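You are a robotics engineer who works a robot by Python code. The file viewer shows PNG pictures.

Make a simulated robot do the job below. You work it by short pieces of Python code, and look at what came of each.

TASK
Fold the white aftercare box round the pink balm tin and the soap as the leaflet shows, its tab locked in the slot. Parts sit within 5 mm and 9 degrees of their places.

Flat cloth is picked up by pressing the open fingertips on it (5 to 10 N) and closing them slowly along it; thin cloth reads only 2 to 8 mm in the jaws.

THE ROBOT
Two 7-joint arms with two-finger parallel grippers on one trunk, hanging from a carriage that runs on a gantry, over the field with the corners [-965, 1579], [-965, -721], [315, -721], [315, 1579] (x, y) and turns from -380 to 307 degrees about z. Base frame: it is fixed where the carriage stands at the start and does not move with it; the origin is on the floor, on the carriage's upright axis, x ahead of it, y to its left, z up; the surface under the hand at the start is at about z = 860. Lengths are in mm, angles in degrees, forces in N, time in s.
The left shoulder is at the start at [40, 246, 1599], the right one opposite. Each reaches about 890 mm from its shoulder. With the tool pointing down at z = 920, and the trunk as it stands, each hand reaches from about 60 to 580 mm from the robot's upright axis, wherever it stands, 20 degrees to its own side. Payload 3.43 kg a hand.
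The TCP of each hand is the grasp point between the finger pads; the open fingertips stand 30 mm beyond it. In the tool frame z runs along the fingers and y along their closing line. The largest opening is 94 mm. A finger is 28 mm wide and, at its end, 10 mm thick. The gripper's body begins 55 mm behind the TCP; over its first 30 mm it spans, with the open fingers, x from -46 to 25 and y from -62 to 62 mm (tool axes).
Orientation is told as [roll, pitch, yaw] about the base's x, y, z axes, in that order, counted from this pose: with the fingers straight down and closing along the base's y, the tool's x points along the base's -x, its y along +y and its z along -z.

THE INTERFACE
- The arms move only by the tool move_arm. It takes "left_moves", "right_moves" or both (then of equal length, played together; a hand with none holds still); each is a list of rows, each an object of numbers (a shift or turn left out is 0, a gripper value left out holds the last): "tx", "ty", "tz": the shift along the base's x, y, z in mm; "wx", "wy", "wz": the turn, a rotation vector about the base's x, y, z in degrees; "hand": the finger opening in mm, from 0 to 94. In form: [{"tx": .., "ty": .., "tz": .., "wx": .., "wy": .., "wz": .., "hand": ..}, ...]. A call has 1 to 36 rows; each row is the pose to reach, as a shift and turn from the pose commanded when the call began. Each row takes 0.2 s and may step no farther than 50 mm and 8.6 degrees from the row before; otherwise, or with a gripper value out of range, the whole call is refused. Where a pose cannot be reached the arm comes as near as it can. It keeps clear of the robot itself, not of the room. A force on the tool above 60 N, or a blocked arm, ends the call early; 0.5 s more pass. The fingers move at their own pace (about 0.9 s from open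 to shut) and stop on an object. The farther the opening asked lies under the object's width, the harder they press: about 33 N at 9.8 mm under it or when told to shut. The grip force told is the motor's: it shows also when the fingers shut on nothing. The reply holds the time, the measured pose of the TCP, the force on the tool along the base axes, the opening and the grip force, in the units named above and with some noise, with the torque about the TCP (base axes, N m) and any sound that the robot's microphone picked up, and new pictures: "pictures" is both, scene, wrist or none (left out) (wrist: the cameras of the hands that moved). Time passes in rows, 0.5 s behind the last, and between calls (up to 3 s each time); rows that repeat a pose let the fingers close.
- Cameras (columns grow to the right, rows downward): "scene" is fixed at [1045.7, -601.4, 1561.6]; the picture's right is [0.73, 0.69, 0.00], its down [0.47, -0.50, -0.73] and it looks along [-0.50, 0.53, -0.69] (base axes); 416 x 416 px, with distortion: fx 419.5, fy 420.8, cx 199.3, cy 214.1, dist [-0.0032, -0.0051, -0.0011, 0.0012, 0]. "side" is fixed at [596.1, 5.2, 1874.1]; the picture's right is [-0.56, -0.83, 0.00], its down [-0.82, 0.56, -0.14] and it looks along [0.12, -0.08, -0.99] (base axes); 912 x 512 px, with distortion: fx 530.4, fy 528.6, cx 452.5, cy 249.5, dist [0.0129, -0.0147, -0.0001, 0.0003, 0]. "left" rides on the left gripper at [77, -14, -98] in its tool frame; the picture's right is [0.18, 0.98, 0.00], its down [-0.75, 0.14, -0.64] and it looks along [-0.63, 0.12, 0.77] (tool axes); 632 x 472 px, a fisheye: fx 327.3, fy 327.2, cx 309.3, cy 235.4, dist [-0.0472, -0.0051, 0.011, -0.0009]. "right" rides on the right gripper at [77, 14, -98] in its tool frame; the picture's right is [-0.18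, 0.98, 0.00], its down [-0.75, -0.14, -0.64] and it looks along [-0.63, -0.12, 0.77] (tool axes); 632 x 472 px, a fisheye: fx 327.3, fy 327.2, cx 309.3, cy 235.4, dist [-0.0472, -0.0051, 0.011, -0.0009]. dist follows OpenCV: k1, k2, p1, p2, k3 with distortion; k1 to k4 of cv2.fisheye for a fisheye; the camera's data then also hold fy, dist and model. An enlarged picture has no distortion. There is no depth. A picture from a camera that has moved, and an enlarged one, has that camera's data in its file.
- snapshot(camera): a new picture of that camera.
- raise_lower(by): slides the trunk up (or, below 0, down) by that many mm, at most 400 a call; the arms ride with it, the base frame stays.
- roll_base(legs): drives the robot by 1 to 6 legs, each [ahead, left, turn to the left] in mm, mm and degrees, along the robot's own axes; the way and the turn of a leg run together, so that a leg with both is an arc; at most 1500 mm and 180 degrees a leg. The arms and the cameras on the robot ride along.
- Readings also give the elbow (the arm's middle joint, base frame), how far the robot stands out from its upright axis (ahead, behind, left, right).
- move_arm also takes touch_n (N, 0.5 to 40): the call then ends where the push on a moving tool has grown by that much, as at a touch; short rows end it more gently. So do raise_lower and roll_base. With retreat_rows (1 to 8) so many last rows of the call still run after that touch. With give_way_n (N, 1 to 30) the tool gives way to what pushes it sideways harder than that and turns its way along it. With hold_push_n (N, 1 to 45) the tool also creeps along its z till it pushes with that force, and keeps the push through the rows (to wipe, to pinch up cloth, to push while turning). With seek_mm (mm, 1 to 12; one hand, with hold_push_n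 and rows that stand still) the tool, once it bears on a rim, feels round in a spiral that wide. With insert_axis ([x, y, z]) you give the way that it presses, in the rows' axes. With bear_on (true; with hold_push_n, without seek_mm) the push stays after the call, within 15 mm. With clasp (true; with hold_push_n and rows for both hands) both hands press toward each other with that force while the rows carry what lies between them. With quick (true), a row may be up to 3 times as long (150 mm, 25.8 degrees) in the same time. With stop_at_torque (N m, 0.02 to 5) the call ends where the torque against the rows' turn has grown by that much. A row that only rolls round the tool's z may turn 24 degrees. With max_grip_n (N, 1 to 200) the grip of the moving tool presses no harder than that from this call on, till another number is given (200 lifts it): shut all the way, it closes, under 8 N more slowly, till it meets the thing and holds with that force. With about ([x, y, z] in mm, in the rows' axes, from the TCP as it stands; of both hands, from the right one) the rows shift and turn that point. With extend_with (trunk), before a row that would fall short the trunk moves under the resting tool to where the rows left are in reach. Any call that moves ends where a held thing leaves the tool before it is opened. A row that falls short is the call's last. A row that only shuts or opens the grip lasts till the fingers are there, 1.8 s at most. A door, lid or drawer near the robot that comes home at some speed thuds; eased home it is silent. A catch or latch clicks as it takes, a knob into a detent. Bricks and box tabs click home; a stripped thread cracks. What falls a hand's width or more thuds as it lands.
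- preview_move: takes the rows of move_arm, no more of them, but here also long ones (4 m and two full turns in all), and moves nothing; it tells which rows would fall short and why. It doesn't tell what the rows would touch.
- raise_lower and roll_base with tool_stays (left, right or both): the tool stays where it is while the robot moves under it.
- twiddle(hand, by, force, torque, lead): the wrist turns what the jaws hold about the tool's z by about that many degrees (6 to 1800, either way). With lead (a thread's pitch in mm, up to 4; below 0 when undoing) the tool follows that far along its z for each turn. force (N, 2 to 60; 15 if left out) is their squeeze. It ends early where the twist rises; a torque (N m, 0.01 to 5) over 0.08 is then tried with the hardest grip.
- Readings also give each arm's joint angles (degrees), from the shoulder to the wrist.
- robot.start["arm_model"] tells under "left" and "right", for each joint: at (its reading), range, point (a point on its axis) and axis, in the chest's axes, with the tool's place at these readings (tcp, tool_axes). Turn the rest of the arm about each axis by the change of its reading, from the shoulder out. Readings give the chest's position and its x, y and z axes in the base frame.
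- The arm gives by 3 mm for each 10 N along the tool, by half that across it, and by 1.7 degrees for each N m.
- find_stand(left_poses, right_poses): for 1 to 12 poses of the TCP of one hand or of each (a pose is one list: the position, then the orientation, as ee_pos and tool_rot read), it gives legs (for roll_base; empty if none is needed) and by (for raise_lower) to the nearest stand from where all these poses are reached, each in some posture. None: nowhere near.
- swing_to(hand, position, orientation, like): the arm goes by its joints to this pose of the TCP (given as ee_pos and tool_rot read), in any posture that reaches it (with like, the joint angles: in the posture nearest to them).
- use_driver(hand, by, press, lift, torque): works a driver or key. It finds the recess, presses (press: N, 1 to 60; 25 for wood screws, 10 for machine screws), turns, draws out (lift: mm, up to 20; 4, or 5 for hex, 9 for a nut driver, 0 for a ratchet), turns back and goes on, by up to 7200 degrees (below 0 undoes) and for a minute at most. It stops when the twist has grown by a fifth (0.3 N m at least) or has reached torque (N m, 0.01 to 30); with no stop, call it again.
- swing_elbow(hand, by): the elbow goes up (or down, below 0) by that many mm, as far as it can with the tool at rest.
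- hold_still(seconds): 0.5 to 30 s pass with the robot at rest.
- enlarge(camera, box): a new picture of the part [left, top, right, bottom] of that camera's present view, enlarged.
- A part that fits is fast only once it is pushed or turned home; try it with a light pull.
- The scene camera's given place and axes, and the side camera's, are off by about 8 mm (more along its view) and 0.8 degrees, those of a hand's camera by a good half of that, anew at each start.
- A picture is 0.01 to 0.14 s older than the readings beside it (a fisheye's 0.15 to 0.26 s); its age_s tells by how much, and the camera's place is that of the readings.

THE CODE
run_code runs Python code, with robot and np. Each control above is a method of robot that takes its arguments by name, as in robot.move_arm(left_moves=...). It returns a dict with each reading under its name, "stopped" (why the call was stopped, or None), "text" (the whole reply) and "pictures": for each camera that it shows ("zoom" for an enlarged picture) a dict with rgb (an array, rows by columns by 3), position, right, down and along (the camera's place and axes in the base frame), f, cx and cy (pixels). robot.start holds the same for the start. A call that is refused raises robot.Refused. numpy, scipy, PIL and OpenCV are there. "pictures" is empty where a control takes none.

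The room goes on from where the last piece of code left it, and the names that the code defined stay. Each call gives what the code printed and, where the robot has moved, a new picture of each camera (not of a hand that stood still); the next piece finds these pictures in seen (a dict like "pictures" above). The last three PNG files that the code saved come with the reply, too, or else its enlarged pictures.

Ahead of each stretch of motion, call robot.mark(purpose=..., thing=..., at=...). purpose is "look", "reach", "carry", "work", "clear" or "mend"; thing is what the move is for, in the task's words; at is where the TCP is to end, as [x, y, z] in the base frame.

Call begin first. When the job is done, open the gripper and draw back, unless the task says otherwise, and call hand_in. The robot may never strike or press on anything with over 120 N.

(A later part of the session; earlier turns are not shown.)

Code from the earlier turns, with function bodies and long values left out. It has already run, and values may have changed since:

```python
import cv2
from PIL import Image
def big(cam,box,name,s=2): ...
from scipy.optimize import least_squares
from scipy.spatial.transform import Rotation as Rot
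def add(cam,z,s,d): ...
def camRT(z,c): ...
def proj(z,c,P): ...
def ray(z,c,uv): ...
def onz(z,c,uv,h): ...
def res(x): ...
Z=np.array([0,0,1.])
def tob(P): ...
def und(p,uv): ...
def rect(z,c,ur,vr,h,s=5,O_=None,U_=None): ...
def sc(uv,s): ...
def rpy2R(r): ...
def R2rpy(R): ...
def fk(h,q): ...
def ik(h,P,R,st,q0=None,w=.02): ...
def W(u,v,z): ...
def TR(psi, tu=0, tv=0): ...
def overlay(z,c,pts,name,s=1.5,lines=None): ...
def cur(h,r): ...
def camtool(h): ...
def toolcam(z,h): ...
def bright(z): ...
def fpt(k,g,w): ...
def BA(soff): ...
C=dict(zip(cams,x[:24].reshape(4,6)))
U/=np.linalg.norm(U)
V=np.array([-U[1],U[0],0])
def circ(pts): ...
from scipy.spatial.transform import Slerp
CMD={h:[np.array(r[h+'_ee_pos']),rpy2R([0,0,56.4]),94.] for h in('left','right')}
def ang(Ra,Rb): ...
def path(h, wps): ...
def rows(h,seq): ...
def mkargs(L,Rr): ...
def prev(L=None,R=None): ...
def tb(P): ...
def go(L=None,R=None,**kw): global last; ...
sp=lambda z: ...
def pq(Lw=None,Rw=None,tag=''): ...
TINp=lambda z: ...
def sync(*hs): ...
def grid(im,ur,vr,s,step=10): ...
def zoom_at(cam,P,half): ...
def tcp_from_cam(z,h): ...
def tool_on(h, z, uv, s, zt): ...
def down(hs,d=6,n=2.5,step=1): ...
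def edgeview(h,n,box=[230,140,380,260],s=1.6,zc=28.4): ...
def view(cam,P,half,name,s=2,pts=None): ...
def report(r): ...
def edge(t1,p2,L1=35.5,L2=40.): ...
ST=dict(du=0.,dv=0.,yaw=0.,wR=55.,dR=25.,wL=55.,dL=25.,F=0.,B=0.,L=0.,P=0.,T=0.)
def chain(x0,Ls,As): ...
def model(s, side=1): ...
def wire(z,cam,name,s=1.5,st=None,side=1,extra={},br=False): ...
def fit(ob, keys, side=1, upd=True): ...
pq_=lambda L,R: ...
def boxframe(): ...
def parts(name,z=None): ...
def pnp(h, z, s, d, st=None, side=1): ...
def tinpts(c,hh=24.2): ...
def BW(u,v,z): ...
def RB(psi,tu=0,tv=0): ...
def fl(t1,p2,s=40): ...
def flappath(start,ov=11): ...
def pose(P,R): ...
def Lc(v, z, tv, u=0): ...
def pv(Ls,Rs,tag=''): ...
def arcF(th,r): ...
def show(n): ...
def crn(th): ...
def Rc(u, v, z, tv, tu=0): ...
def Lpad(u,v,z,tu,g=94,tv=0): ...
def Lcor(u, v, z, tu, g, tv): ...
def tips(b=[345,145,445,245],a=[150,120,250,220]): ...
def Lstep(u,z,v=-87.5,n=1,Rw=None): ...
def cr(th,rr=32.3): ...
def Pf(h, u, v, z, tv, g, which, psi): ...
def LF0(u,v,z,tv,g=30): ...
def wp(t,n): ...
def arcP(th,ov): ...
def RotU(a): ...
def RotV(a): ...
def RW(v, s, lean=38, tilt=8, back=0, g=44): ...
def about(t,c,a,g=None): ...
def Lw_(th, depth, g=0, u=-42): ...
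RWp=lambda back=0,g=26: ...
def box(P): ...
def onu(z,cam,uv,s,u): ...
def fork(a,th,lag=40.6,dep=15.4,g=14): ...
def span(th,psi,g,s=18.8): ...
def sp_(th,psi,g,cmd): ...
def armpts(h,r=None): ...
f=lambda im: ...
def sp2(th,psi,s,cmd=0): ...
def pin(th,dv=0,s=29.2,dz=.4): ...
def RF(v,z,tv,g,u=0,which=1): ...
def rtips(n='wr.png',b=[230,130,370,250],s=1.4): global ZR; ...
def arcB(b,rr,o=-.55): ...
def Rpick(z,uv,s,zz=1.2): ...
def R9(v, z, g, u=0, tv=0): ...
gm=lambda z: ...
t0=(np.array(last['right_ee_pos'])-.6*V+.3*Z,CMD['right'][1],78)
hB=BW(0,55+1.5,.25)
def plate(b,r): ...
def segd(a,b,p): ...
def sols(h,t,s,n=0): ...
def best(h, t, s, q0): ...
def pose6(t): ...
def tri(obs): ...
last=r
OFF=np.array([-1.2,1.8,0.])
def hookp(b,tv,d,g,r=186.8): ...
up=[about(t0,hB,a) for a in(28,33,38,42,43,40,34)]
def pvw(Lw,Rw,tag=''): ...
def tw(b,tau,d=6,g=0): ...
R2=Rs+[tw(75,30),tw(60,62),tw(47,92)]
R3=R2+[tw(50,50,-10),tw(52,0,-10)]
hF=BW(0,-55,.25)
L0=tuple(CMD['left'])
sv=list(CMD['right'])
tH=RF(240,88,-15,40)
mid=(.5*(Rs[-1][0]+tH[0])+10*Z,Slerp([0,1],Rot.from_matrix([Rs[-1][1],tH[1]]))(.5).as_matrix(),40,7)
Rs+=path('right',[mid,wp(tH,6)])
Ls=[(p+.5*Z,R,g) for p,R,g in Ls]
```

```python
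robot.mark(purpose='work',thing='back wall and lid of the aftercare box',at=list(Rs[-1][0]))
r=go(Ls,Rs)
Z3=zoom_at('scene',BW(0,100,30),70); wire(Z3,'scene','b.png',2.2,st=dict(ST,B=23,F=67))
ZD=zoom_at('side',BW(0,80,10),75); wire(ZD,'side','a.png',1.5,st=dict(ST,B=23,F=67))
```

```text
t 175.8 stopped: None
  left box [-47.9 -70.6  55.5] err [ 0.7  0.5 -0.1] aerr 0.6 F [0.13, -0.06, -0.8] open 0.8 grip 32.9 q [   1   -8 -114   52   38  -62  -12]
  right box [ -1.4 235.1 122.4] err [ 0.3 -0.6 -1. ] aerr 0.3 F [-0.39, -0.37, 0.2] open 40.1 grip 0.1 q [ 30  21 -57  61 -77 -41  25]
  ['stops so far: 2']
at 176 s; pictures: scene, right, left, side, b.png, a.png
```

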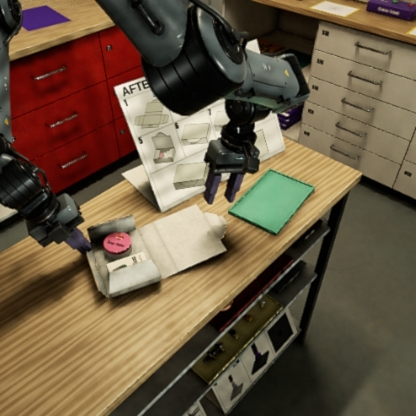

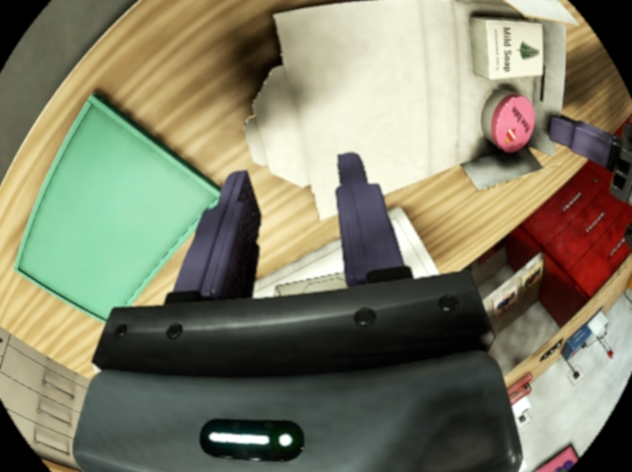

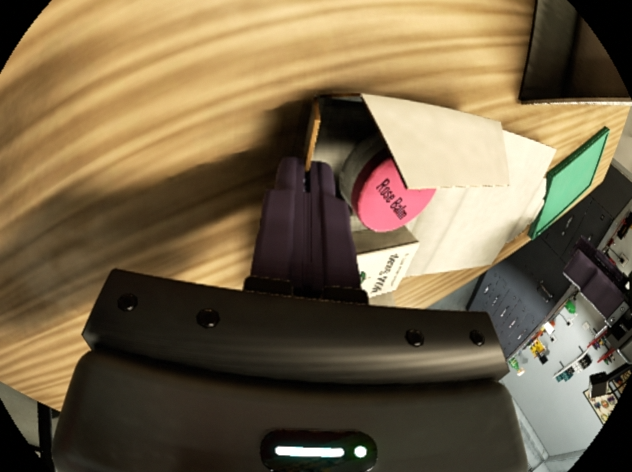

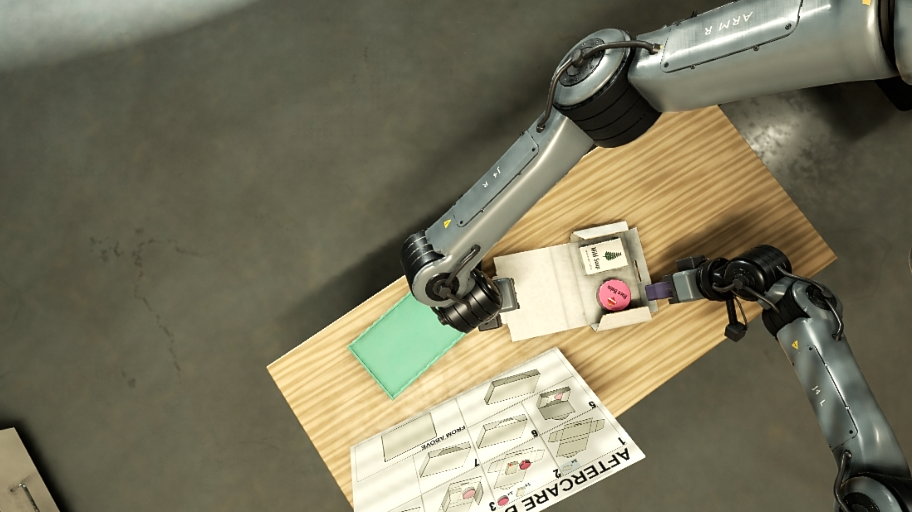

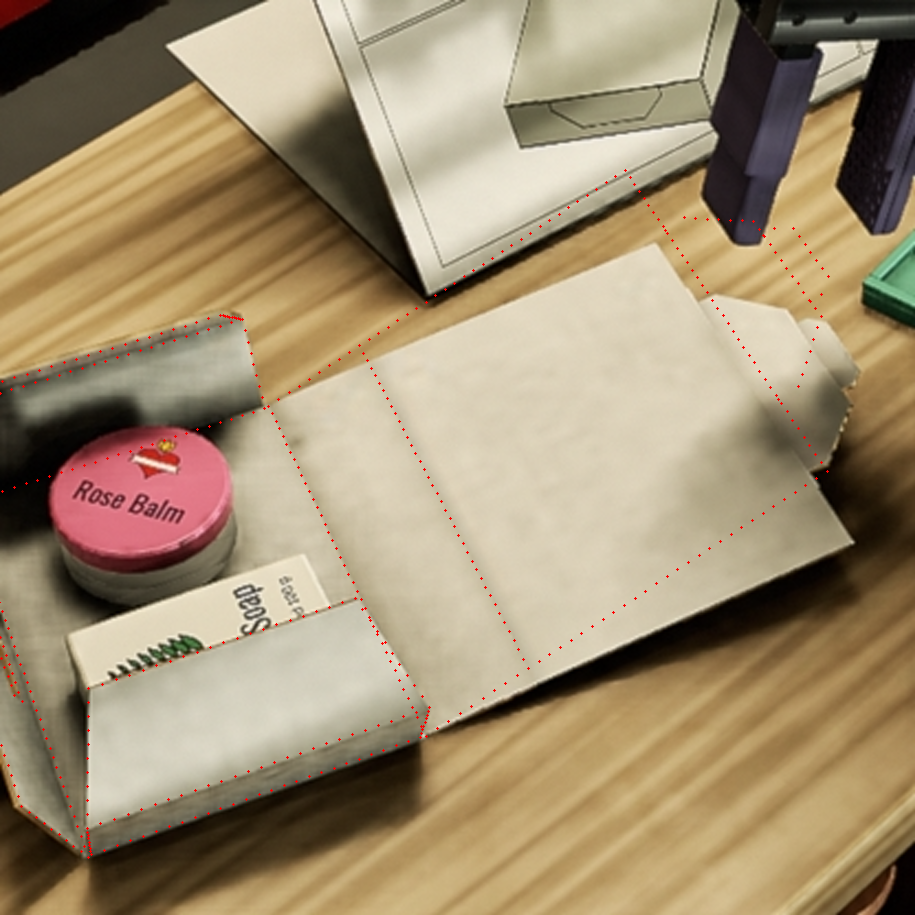

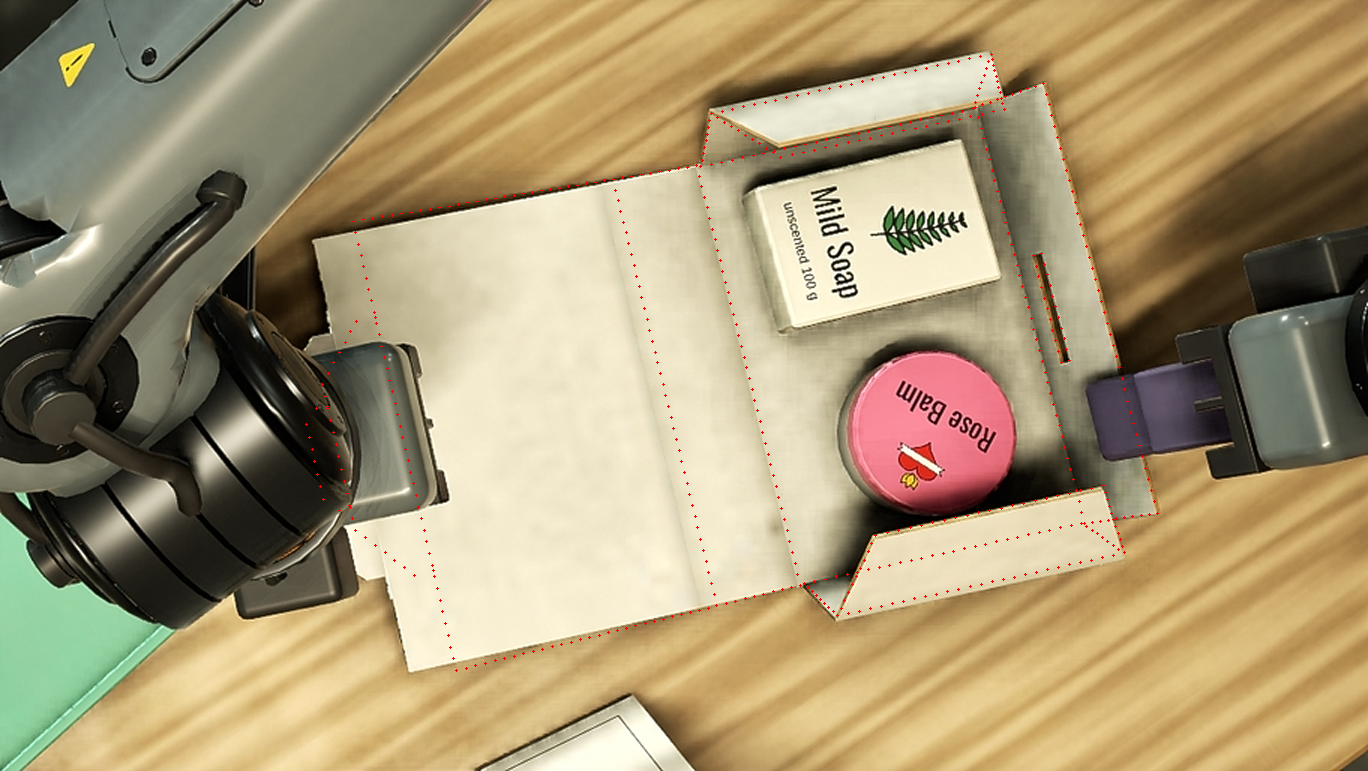

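```python
o=fit([('side',ZD,1.5,{'LL':(409,671),'LR':(313,240),'KL':(703,601),'KR':(603,184),'HR':(699,166),'FR':(1043,84),'FL':(1154,513)}),('scene',Z3,2.2,{'LL':(656,243),'LR':(853,542),'PL2':(785,309),'PR1':(829,463),'TR2':(859,369)})],['du','dv','yaw','B','L','P','F'],upd=False)
print(last['text'])
```

```text
{'du': -3.3, 'dv': 5.0, 'yaw': -0.9, 'B': 9.6, 'L': -2.5, 'P': 0.2, 'F': 68.6} rms mm 0.56
clock: 175.8
left_ee_pos: [435.5, -346.6, 914.6]
left_tool_rot: [22.5, -0.3, -22.2]
left_ft_force: [0.1, -0.1, -0.8]
left_ft_torque: [0.03, 0.06, 0.01]
left_opening: 0.8
left_finger_force: 32.9
left_joint angles: [0.7, -8.4, -114.0, 51.7, 38.3, -62.1, -12.3]
left_elbow: [162.9, -266.0, 1287.8]
right_ee_pos: [590.4, -79.0, 981.5]
right_tool_rot: [15.2, 0.0, 157.7]
right_ft_force: [-0.5, -0.2, 0.2]
right_ft_torque: [0.01, -0.01, -0.03]
right_opening: 40.1
right_finger_force: 0.1
right_joint angles: [29.7, 21.2, -56.7, 61.3, -76.8, -40.9, 24.6]
right_elbow: [706.3, -266.4, 1343.6]
left joints allow a turn about the tool's z of: [20.0, 0.0]
right joints allow a turn about the tool's z of: [310.0, -240.0]
trunk travel left (down, up): [-773.0, 8.0]
robot x, y, heading: [305.4, -349.8, 69.9]
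stands out: [492.0, 106.0, 311.0, 429.0]
chest position: [309.5, -353.6, 1620.4]
chest axes: [[0.3417, 0.9398, -0.0001], [-0.9398, 0.3417, 0.0], [0.0, 0.0001, 1.0]]
stops so far: 2
at 176 s; pictures: none, as the robot has not moved
```

```python
ST.update(du=-3.3,dv=5.0,yaw=-.85,B=9.0,L=-1.8,F=68)
M=model(ST,-1); print(box(.5*(M['TL2']+M['TR2'])))
for tv in(-18,-22,-26,-30,-34):
    t=hookp(6.5,tv,11,40)
    pv(None,[RF(244,50,tv,40),t,hookp(15,tv,11,40),hookp(35,-15,10,40),hookp(55,-12,9,30),hookp(75,-6,8,20),hookp(90,0,6,12)],'lean %d'%tv)
ZR=robot.enlarge(camera='right',box=[200,40,400,240])['pictures']['zoom']; wire(ZR,'right','wr.png',1.6)
```

```text
[  0.3 240.3  23.9]
lean -18 | every row is in reach
lean -22 | every row is in reach
lean -26 | every row is in reach
lean -30 | every row is in reach
lean -34 | every row is in reach
at 176 s; pictures: scene, side, wr.png
```

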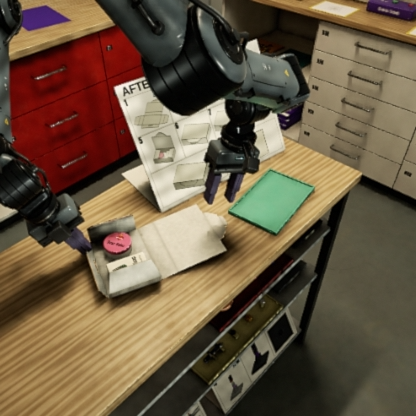

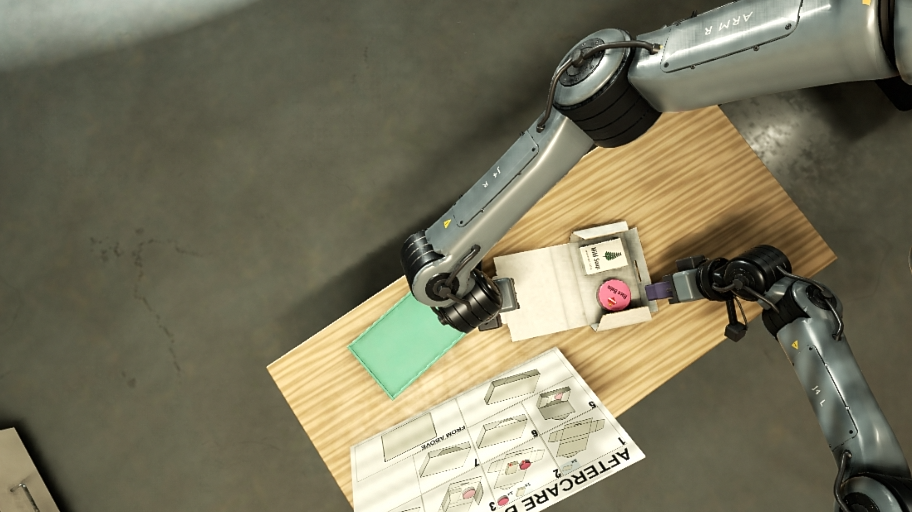

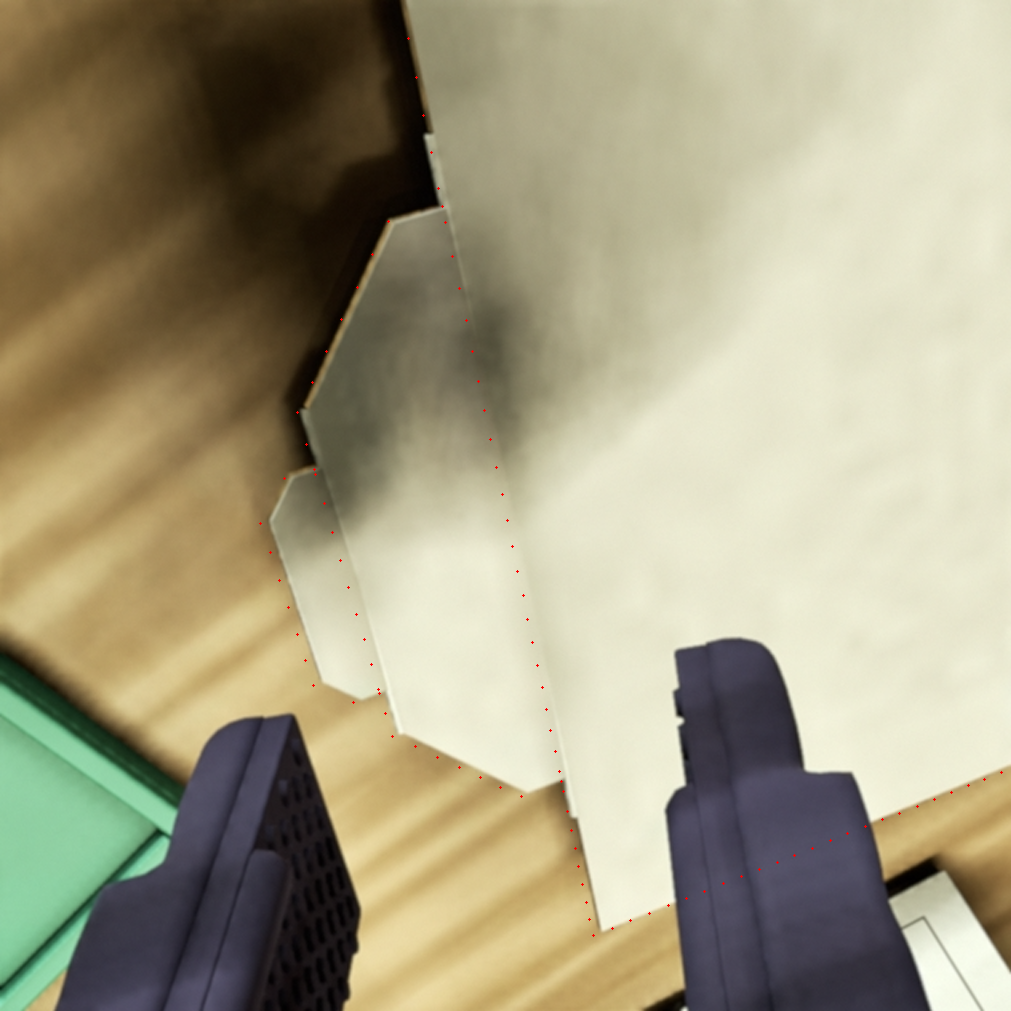

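```python
OFF=np.array([-1.0,.3,0.])
Rw=[wp(RF(250,42,-27,40),3),wp(RF(241,13,-30,40),3),wp(hookp(8,-30,12,40),1),wp(hookp(14,-29,12,40),2),wp(hookp(24,-26,12,36),2),wp(hookp(35,-22,12,32),2)]
Rs=path('right',Rw); pv(None,Rs)
robot.mark(purpose='work',thing='back wall and lid of the aftercare box',at=list(Rs[-1][0]))
r=go(None,Rs)
Z3=zoom_at('scene',BW(0,110,60),70); wire(Z3,'scene','b.png',2.2,st=dict(ST,B=35,L=0))
ZR=robot.enlarge(camera='right',box=[210,100,370,260])['pictures']['zoom']; wire(ZR,'right','wr.png',1.5,st=dict(ST,B=35,L=0),br=True)
```

```text
| every row is in reach
t 179.2 stopped: None
  left box [-47.7 -71.   55.3] err [ 1.   0.1 -0.3] aerr 0.7 F [0.41, -1.88, -1.5] open 0.8 grip 32.5 q [   1   -8 -114   52   38  -62  -12]
  right box [  0.2 205.3 129.5] err [ 1.5 -0.8 -1. ] aerr 0.2 F [-0.83, 0.75, 0.6] open 31.5 grip 0.0 q [ 10  -4   9  60 -85 -98  -9]
  ['stops so far: 2']
at 179 s; pictures: scene, right, side, b.png, wr.png
```

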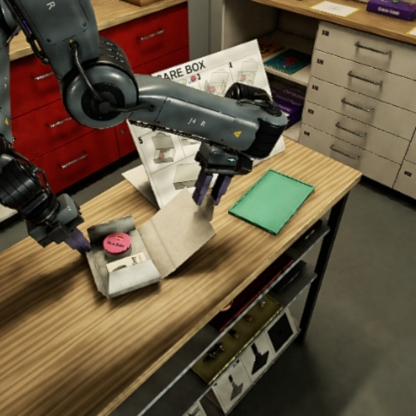

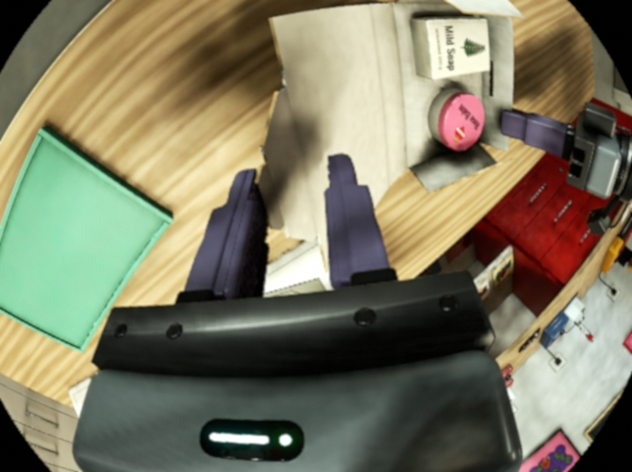

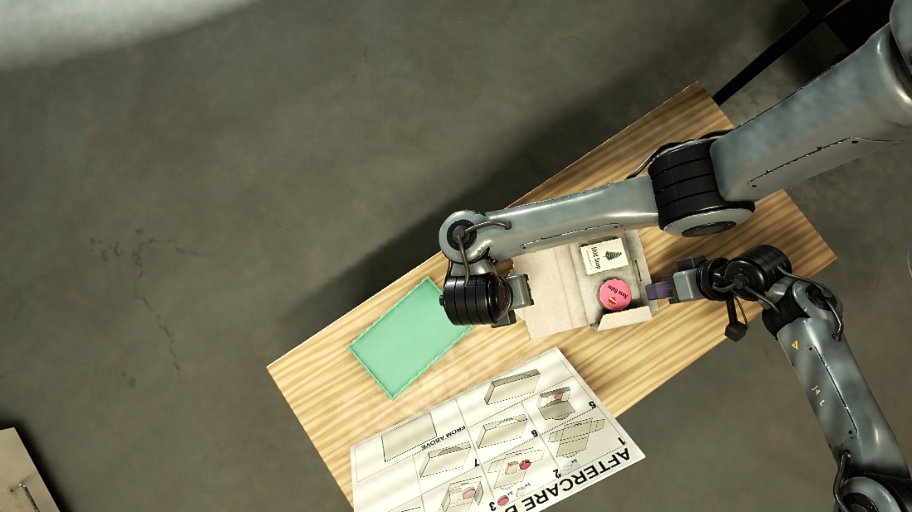

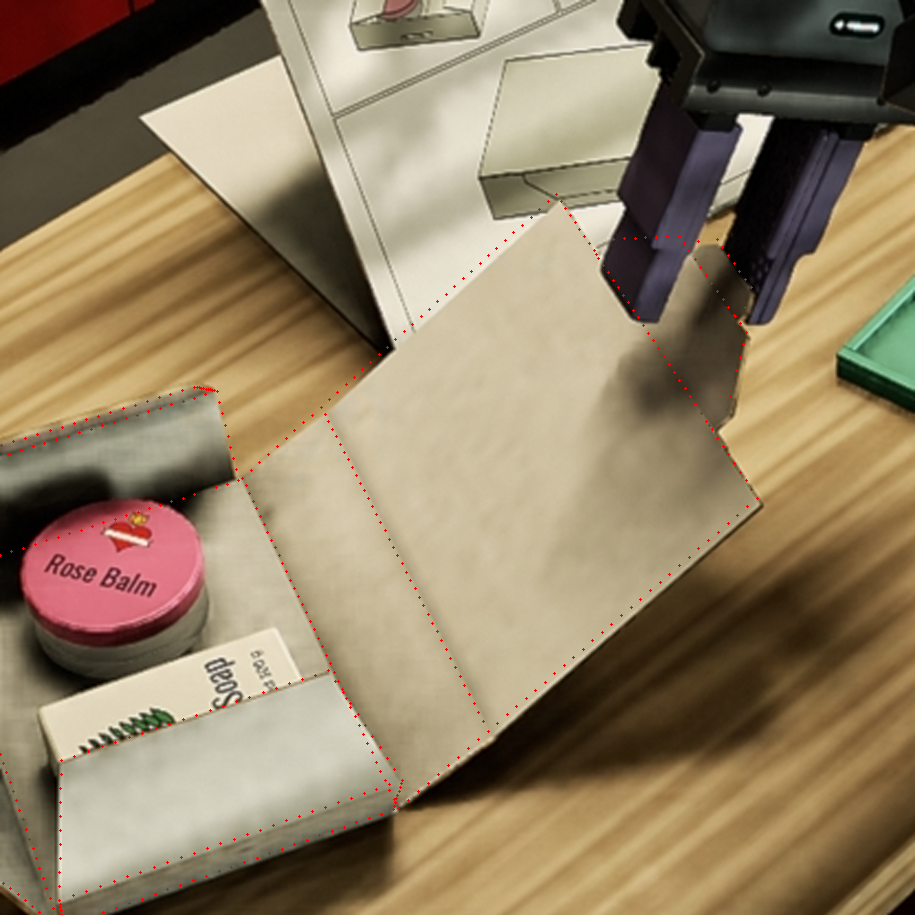

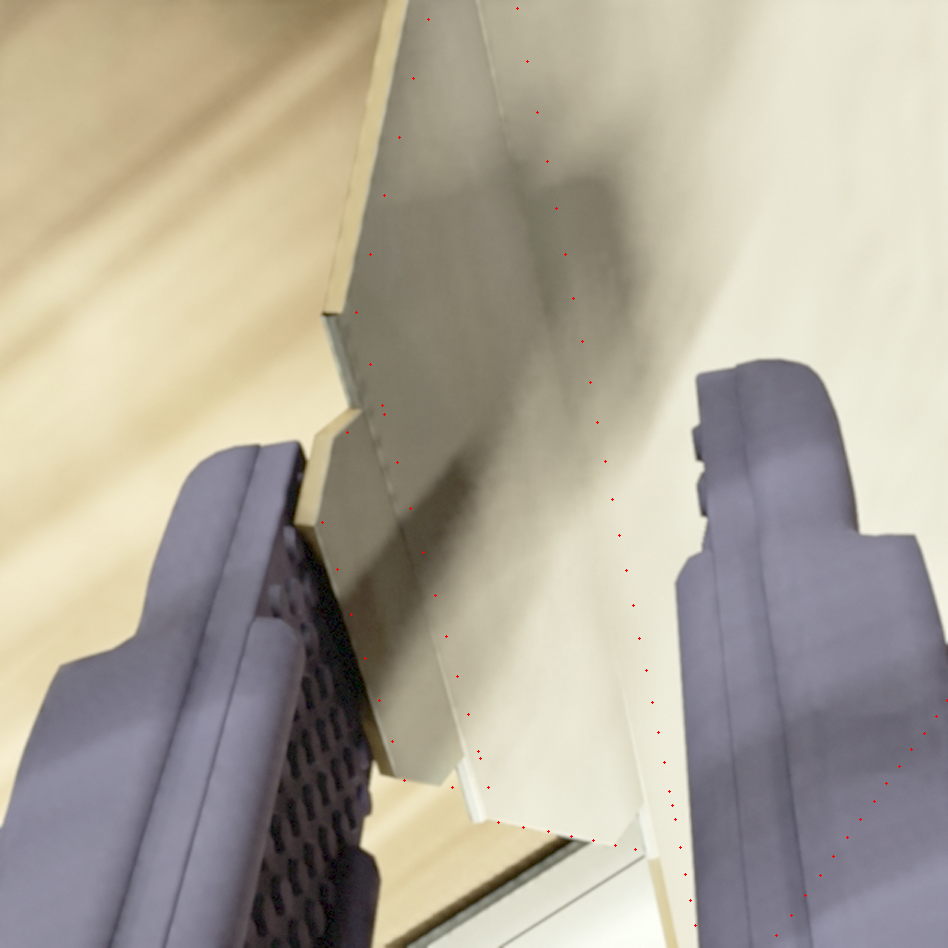

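```python
ST.update(B=33,L=1)
o=fit([('scene',Z3,2.2,{'LL':(558,201),'LR':(762,504),'KR':(493,738),'KL':(330,413),'HR':(400,805),'PR2':(748,335),'PR1':(733,413)})],['du','dv','B','L','P'],upd=False)
pts={'PR2':(343,313),'TR0':(362,409),'TR1':(330,432),'TR2':(315,527),'TL2':(390,775),'TL1':(440,785),'PL2':(487,820),'PL1':(620,847),'PL0':(640,812)}
sv=dict(ST); ST.update(o)
o2=fit([('right',ZR,1.5,pts)],['du','dv','B','P','T'],upd=False); ST.clear(); ST.update(sv)
print([np.round(box(p)) for p in armpts('right')[3:6]])
Rw=[wp(hookp(50,-16,11,28),3),wp(hookp(70,-7,9,22),3),wp(hookp(88,0,7,14),3),wp(hookp(97,5,6,14),2)]
Rs=path('right',Rw); pv(None,Rs)
pv(None,Rs+[tw(90,15),tw(80,35),tw(70,55),tw(60,75),tw(50,95)])
```

```text
{'du': -3.7, 'dv': 4.8, 'B': 26.9, 'L': 8.8, 'P': 1.7} rms mm 0.59
{'du': -3.3, 'dv': 6.3, 'B': 27.6, 'P': 2.6, 'T': -2.4} rms mm 0.42
[array([ 63.,   6., 432.]), array([ 76., 258., 300.]), array([ -0., 272., 305.])]
 | every row is in reach
 | every row is in reach
at 179 s; pictures: scene, side
```

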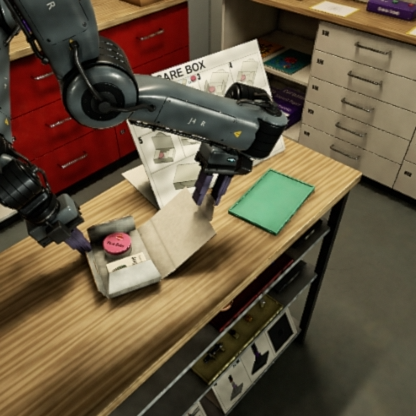

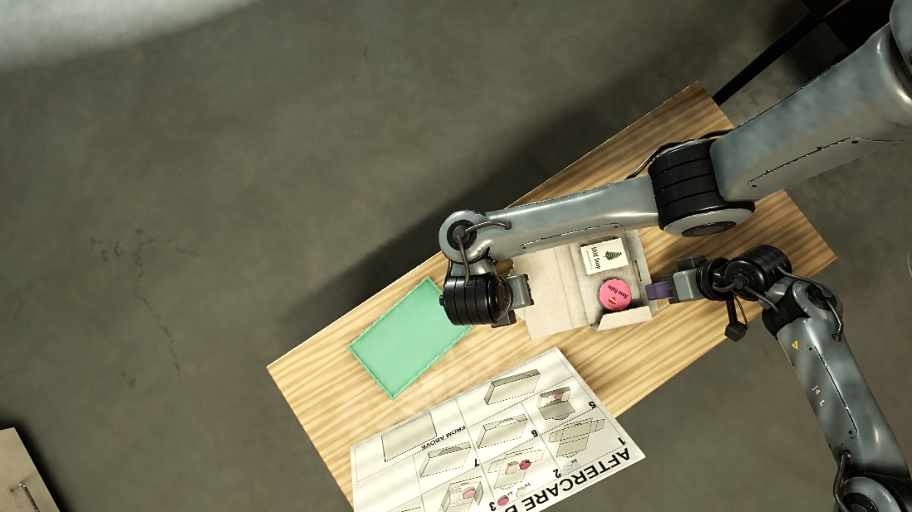

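```python
Rw=[wp(hookp(44,-18,13,30,186),2),wp(hookp(55,-13,13,28,185.3),2),wp(hookp(66,-7,13,26,184.5),2)]
Rs=path('right',Rw); pv(None,Rs)
robot.mark(purpose='work',thing='back wall and lid of the aftercare box',at=list(Rs[-1][0]))
r=go(None,Rs)
def look2(st,c=(0,80,80),half=70,bx=[210,100,370,260]):
    global Z3,ZR
    Z3=zoom_at('scene',BW(*c),half); wire(Z3,'scene','b.png',2.2,st=st)
    ZR=robot.enlarge(camera='right',box=bx)['pictures']['zoom']; wire(ZR,'right','wr.png',1.5,st=st,br=True)
look2(dict(ST,B=48,L=20,P=4))
```

```text
| every row is in reach
t 182.2 stopped: None
  left box [-47.9 -70.8  55.3] err [ 0.8  0.3 -0.3] aerr 0.5 F [-0.19, -0.61, -1.2] open 0.8 grip 33.1 q [   1   -8 -114   52   38  -62  -12]
  right box [ -1.6 124.3 188. ] err [ 0.9 -1.1 -0.1] aerr 0.5 F [-0.12, 1.13, 0.0] open 28.1 grip 0.3 q [-24   0  -4 108 -40 -92 -45]
  ['stops so far: 2']
at 182 s; pictures: scene, right, side, b.png, wr.png
```

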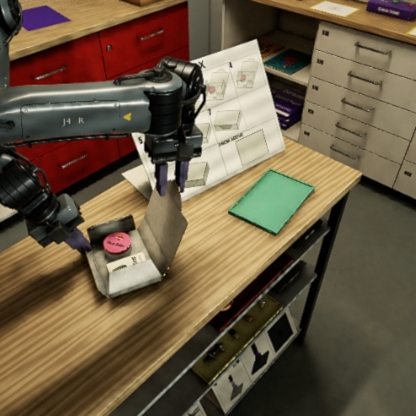

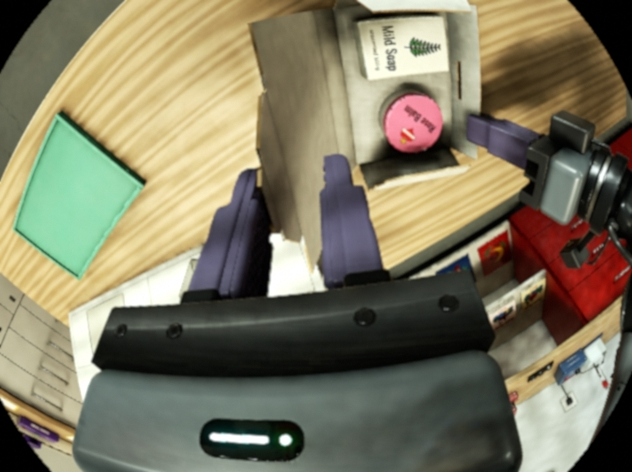

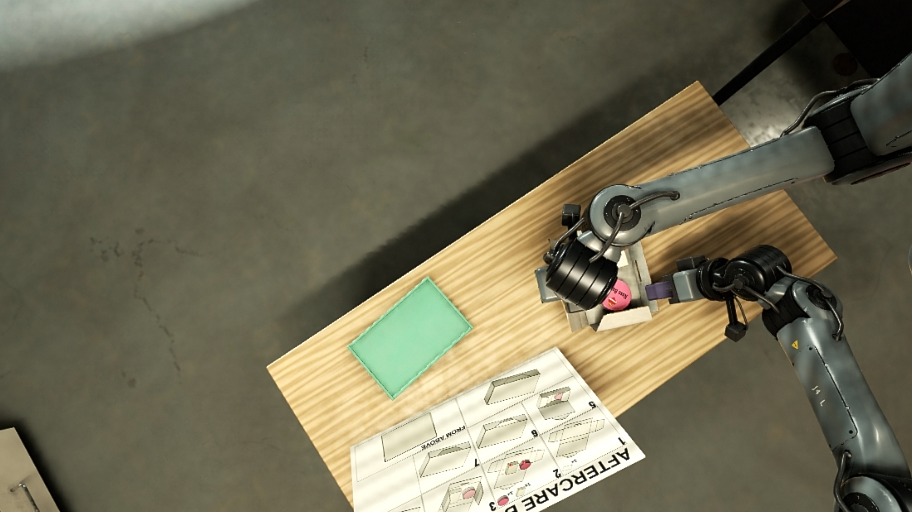

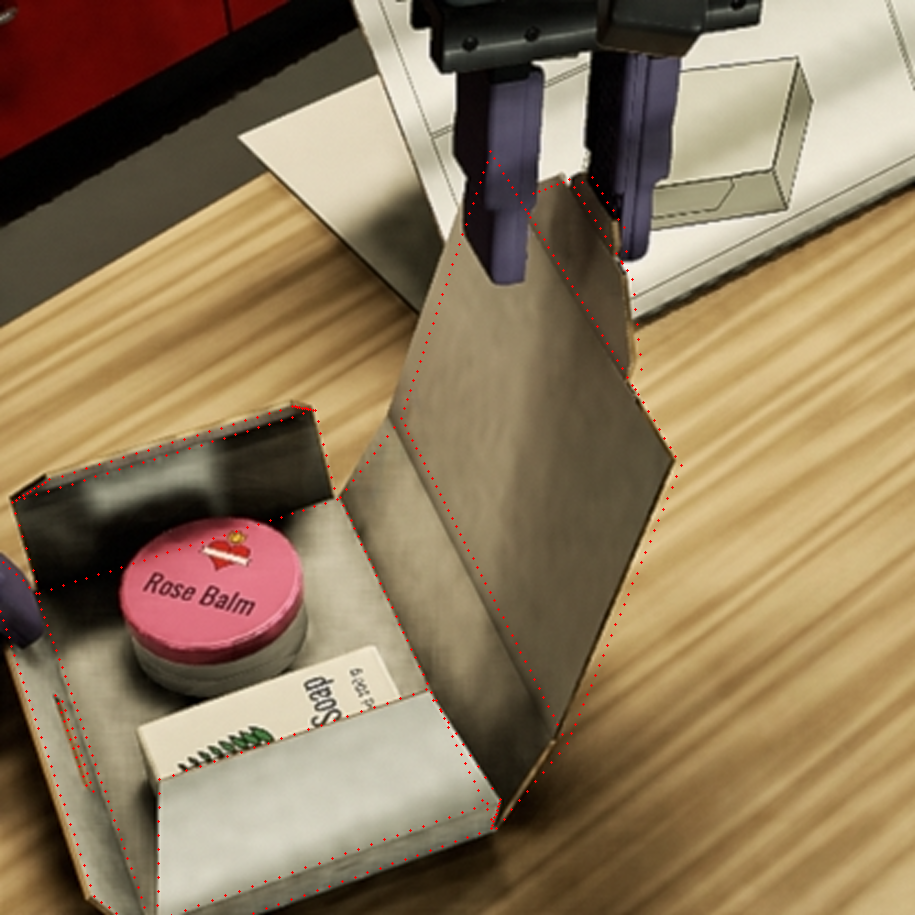

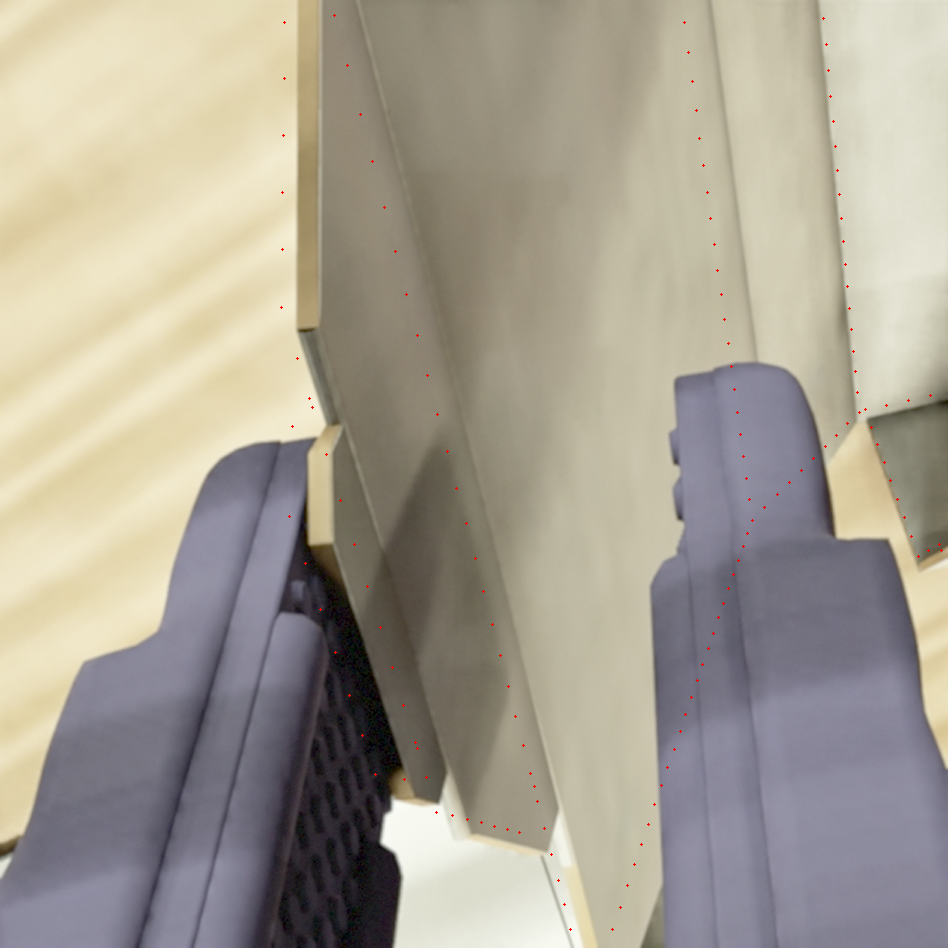

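```python
ST.update(B=52,L=15,P=3)
sp={'LR':(674,459),'KR':(553,738),'KL':(391,415),'HR':(499,824),'PR2':(622,272),'PR1':(630,365),'PL2':(564,177)}
pts={'PR2':(320,328),'TR0':(343,425),'TR1':(332,455),'TR2':(333,545),'TL2':(415,797),'TL1':(440,801),'PL2':(470,835),'PL1':(548,850),'PL0':(558,806),'HL':(857,421)}
o=fit([('scene',Z3,2.2,sp)],['du','dv','B','L','P'],upd=False)
o=fit([('scene',Z3,2.2,sp),('right',ZR,1.5,pts)],['du','dv','yaw','B','L','P','T'],upd=False)
o=fit([('right',ZR,1.5,pts)],['du','dv','B','L','P','T'],upd=False)
r=robot.hold_still(seconds=1.0) if False else None
```

```text
{'du': -3.6, 'dv': 5.8, 'B': 56.1, 'L': 11.4, 'P': 4.3} rms mm 0.66
{'du': -4.4, 'dv': 5.5, 'yaw': -0.8, 'B': 54.9, 'L': 12.6, 'P': 4.9, 'T': 3.5} rms mm 0.53
{'du': -5.0, 'dv': 5.5, 'B': 52.9, 'L': 15.3, 'P': 4.2, 'T': 2.1} rms mm 0.16
at 182 s; pictures: none, as the robot has not moved
```

```python
def tabfit(z,s,pts,x0=None,side=1,keys=('P','T'),T0=None):
    # P and tab in the right tool's frame: x lateral shift, (y,z) of the tab crease, direction of P, tab angle, yaw
    zt=toolcam(z,'right')
    def pts3(x):
        ux,y,zz,a,T,yw=x; a=np.radians(a); T=np.radians(T)
        # tool y points to the robot (inner side); a: lean of P's up-direction from -z toward +y
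        e=np.array([0,np.sin(a),-np.cos(a)]); n=np.array([0,np.cos(a),np.sin(a)]); et=np.array([0,np.sin(a+T),-np.cos(a+T)]); nt=np.array([0,np.cos(a+T),np.sin(a+T)])
        Q=Rot.from_rotvec([0,0,np.radians(yw)]).as_matrix(); H=np.array([ux,y,zz]); X=np.array([1.,0,0]); P={}
        for k,sg in(('R',1),('L',-1)):
            for sd,sf in((1,''),(-1,'o')):
                for nm,l,hw in(('0',-26.5,45),('1',-18.8,45),('2',0,25.7)): P['P'+k+nm+sf]=H+Q@(sg*hw*X+l*e+sd*.95*n)
                for nm,l,hw in(('0',0,17.9),('1',4.4,17.9),('2',9.6,13)): P['T'+k+nm+sf]=H+Q@(sg*hw*X+l*et+sd*.95*nt)
        P['tip']=H+Q@(9.6*et); return P
    def f(x):
        P=pts3(x); r=np.concatenate([(proj(zt,C['right'],P[k])[0]-sc(uv,s))*np.linalg.norm(P[k]-zt['position'])/z['f'] for k,uv in pts.items()])
        return np.r_[r,.05*x[5],.002*(x[4]-(x0[4] if x0 is not None else 0))]
    o=least_squares(f,x0 if x0 is not None else [0,-10,25,-10,0,0]); P=pts3(o.x)
    print('crease x,y,z',np.round(o.x[:3],1),'P dir %.1f tab %.1f yaw %.1f'%tuple(o.x[3:]),'tip',np.round(P['tip'],1),'rms %.2f'%np.sqrt(np.mean(o.fun**2)))
    return o.x
pts={'PR2':(320,328),'PR2o':(298,329),'TR0':(343,425),'TR1':(332,455),'TR2':(333,545),'TR2o':(310,547),'TL2':(415,797),'TL1':(440,801),'PL2':(470,835),'PL1':(548,850),'PL0':(558,806)}
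x=tabfit(ZR,1.5,pts)
print(np.array([U,V,Z])@CMD['right'][1], last['right_opening'])
zt=toolcam(ZR,'right')
for y in(-14.05,14.05):
    for zz in(30,30.8): print(y,zz,(proj(zt,C['right'],np.array([14,y,zz]))[0]+.5)*1.5-.5)
```

```text
crease x,y,z [ -0.2 -11.9  24.4] P dir -9.6 tab 1.2 yaw 0.1 tip [ -0.2 -13.3  14.9] rms 0.17
[[ 1.  -0.  -0. ]
 [-0.  -1.  -0.1]
 [ 0.   0.1 -1. ]] 28.1
-14.05 30 [329.3 436.1]
-14.05 30.8 [330.4 431.5]
14.05 30 [665.  380.2]
14.05 30.8 [664.7 375.7]
at 182 s; pictures: none, as the robot has not moved
```

```python
p,R,g=CMD['right']; hB=BW(0,55,.25)
tip=p+R@np.array([-.2,-13.3,14.9]); print(box(tip), np.linalg.norm(box(tip)[1:]-[55,.25]))
tip2=hB+RotU(4.0)@(tip-hB); R2=RB(180,0,-11)
t=(tip2-R2@np.array([0,-2.,30.8-5.2]),R2,6)
robot.mark(purpose='reach',thing='small tab of the lid flap',at=list(t[0]))
r=go(None,path('right',[wp(t,4),wp(t,1)]),max_grip_n=30)
def lookR(bx=[245,105,345,205],s=1.5):
    global ZR
    ZR=robot.enlarge(camera='right',box=bx)['pictures']['zoom']; Image.fromarray(cv2.resize(bright(ZR)['rgb'],None,fx=s,fy=s,interpolation=cv2.INTER_CUBIC)).save('wr.png')
lookR([225,95,375,245])
```

```text
[ -1.2 131.9 171.7] 187.84910092699292
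t 183.5 stopped: None
  left box [-47.7 -71.   55.3] err [ 1.   0.1 -0.3] aerr 0.5 F [0.61, -0.73, -1.3] open 0.8 grip 33.7 q [   1   -8 -114   52   38  -62  -12]
  right box [ -1.6 127.4 201.2] err [ 1.1 -0.2 -0.9] aerr 0.2 F [-0.5, 0.45, 1.2] open 6.1 grip 0.6 q [-23  -6   0 109 -40 -99 -50]
  ['stops so far: 2']
at 183 s; pictures: scene, right, side, wr.png
```

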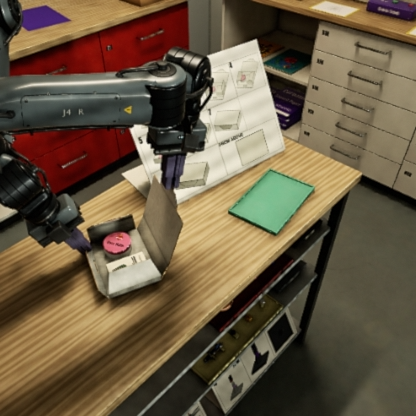

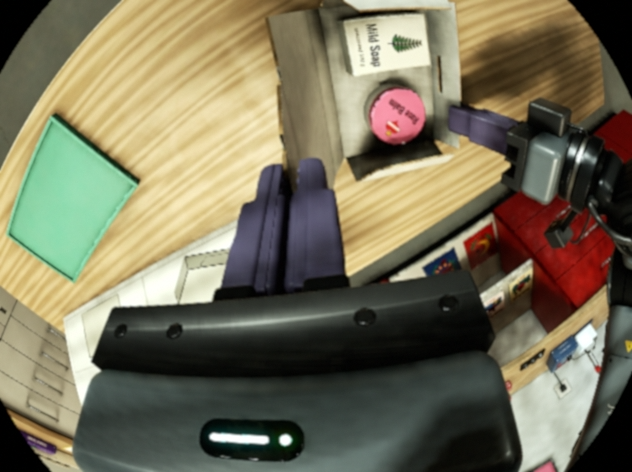

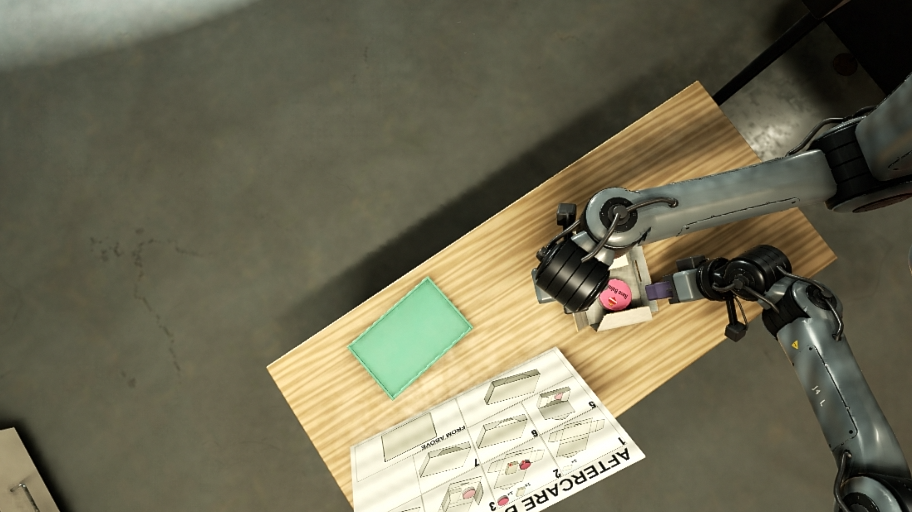

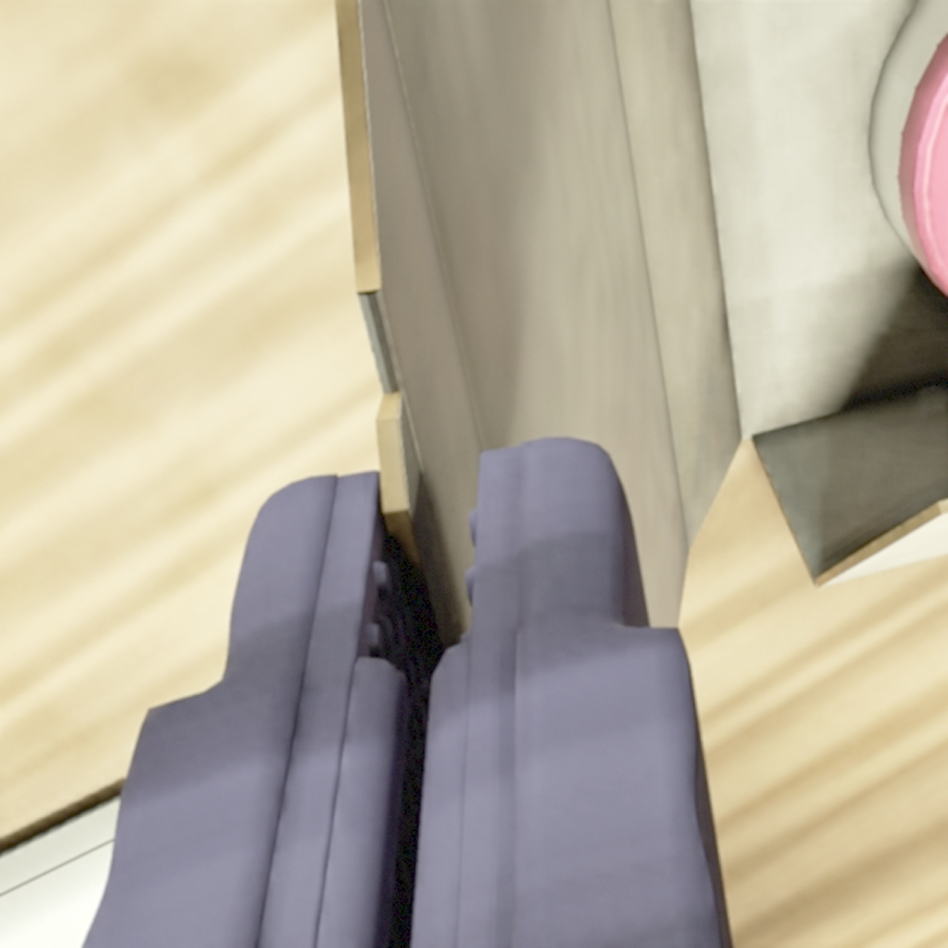

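```python
pts={'PR2':(381,290),'PR2o':(358,292),'TR0':(400,392),'TR1':(401,418),'TR1o':(377,420),'TR2':(408,511),'TR2o':(383,513)}
zt=toolcam(ZR,'right')
def px(P,s=1.5): return np.round((proj(toolcam(ZR,'right'),C['right'],np.array(P,float))[0]+.5)*s-.5)
for y in(-3.6,3.6):
    for zz in(30,30.8): print(y,zz,px([14,y,zz]))
for k,xx in(('PR2',25.5),('PR2o',25.5),('TR1',17.7),('TR2',12.8),('TR2o',12.8)):
    t,d=ray(zt,C['right'],sc(pts[k],1.5)); print(k,np.round(t+d*(xx-t[0])/d[0],1))
for uv in((379,472),(481,453)):
    t,d=ray(zt,C['right'],sc(uv,1.5)); print('finger',np.round(t+d*(14-t[0])/d[0],1))
```

```text
-3.6 30 [384. 470.]
-3.6 30.8 [385. 465.]
3.6 30 [476. 455.]
3.6 30.8 [476. 450.]
PR2 [25.5 -1.5 36.3]
PR2o [25.5 -3.3 36.7]
TR1 [17.7 -1.5 30.6]
TR2 [12.8 -1.7 25.2]
TR2o [12.8 -3.7 25.5]
finger [14.  -4.  29.9]
finger [14.   4.  30.2]
at 183 s; pictures: none, as the robot has not moved
```

```python
p,R,g=CMD['right']; t=(p-1.4*R[:,2],R,0)
r=go(None,[t,t,t])
lookR([225,95,375,245])
```

```text
t 184.1 stopped: None
  left box [-47.7 -70.9  55.3] err [ 0.9  0.2 -0.3] aerr 0.5 Fmean [0.22, -0.56, -1.59] open 0.8 grip 32.9 q [   1   -8 -114   52   38  -62  -12]
  right box [ -2.1 127.  202.3] err [ 0.6 -0.9 -1.2] aerr 0.1 Fmean [0.18, 0.03, -0.26] open 0.9 grip 33.1 q [-23  -6   0 109 -40 -99 -50]
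  ['stops so far: 2']
at 184 s; pictures: scene, right, side, wr.png
```

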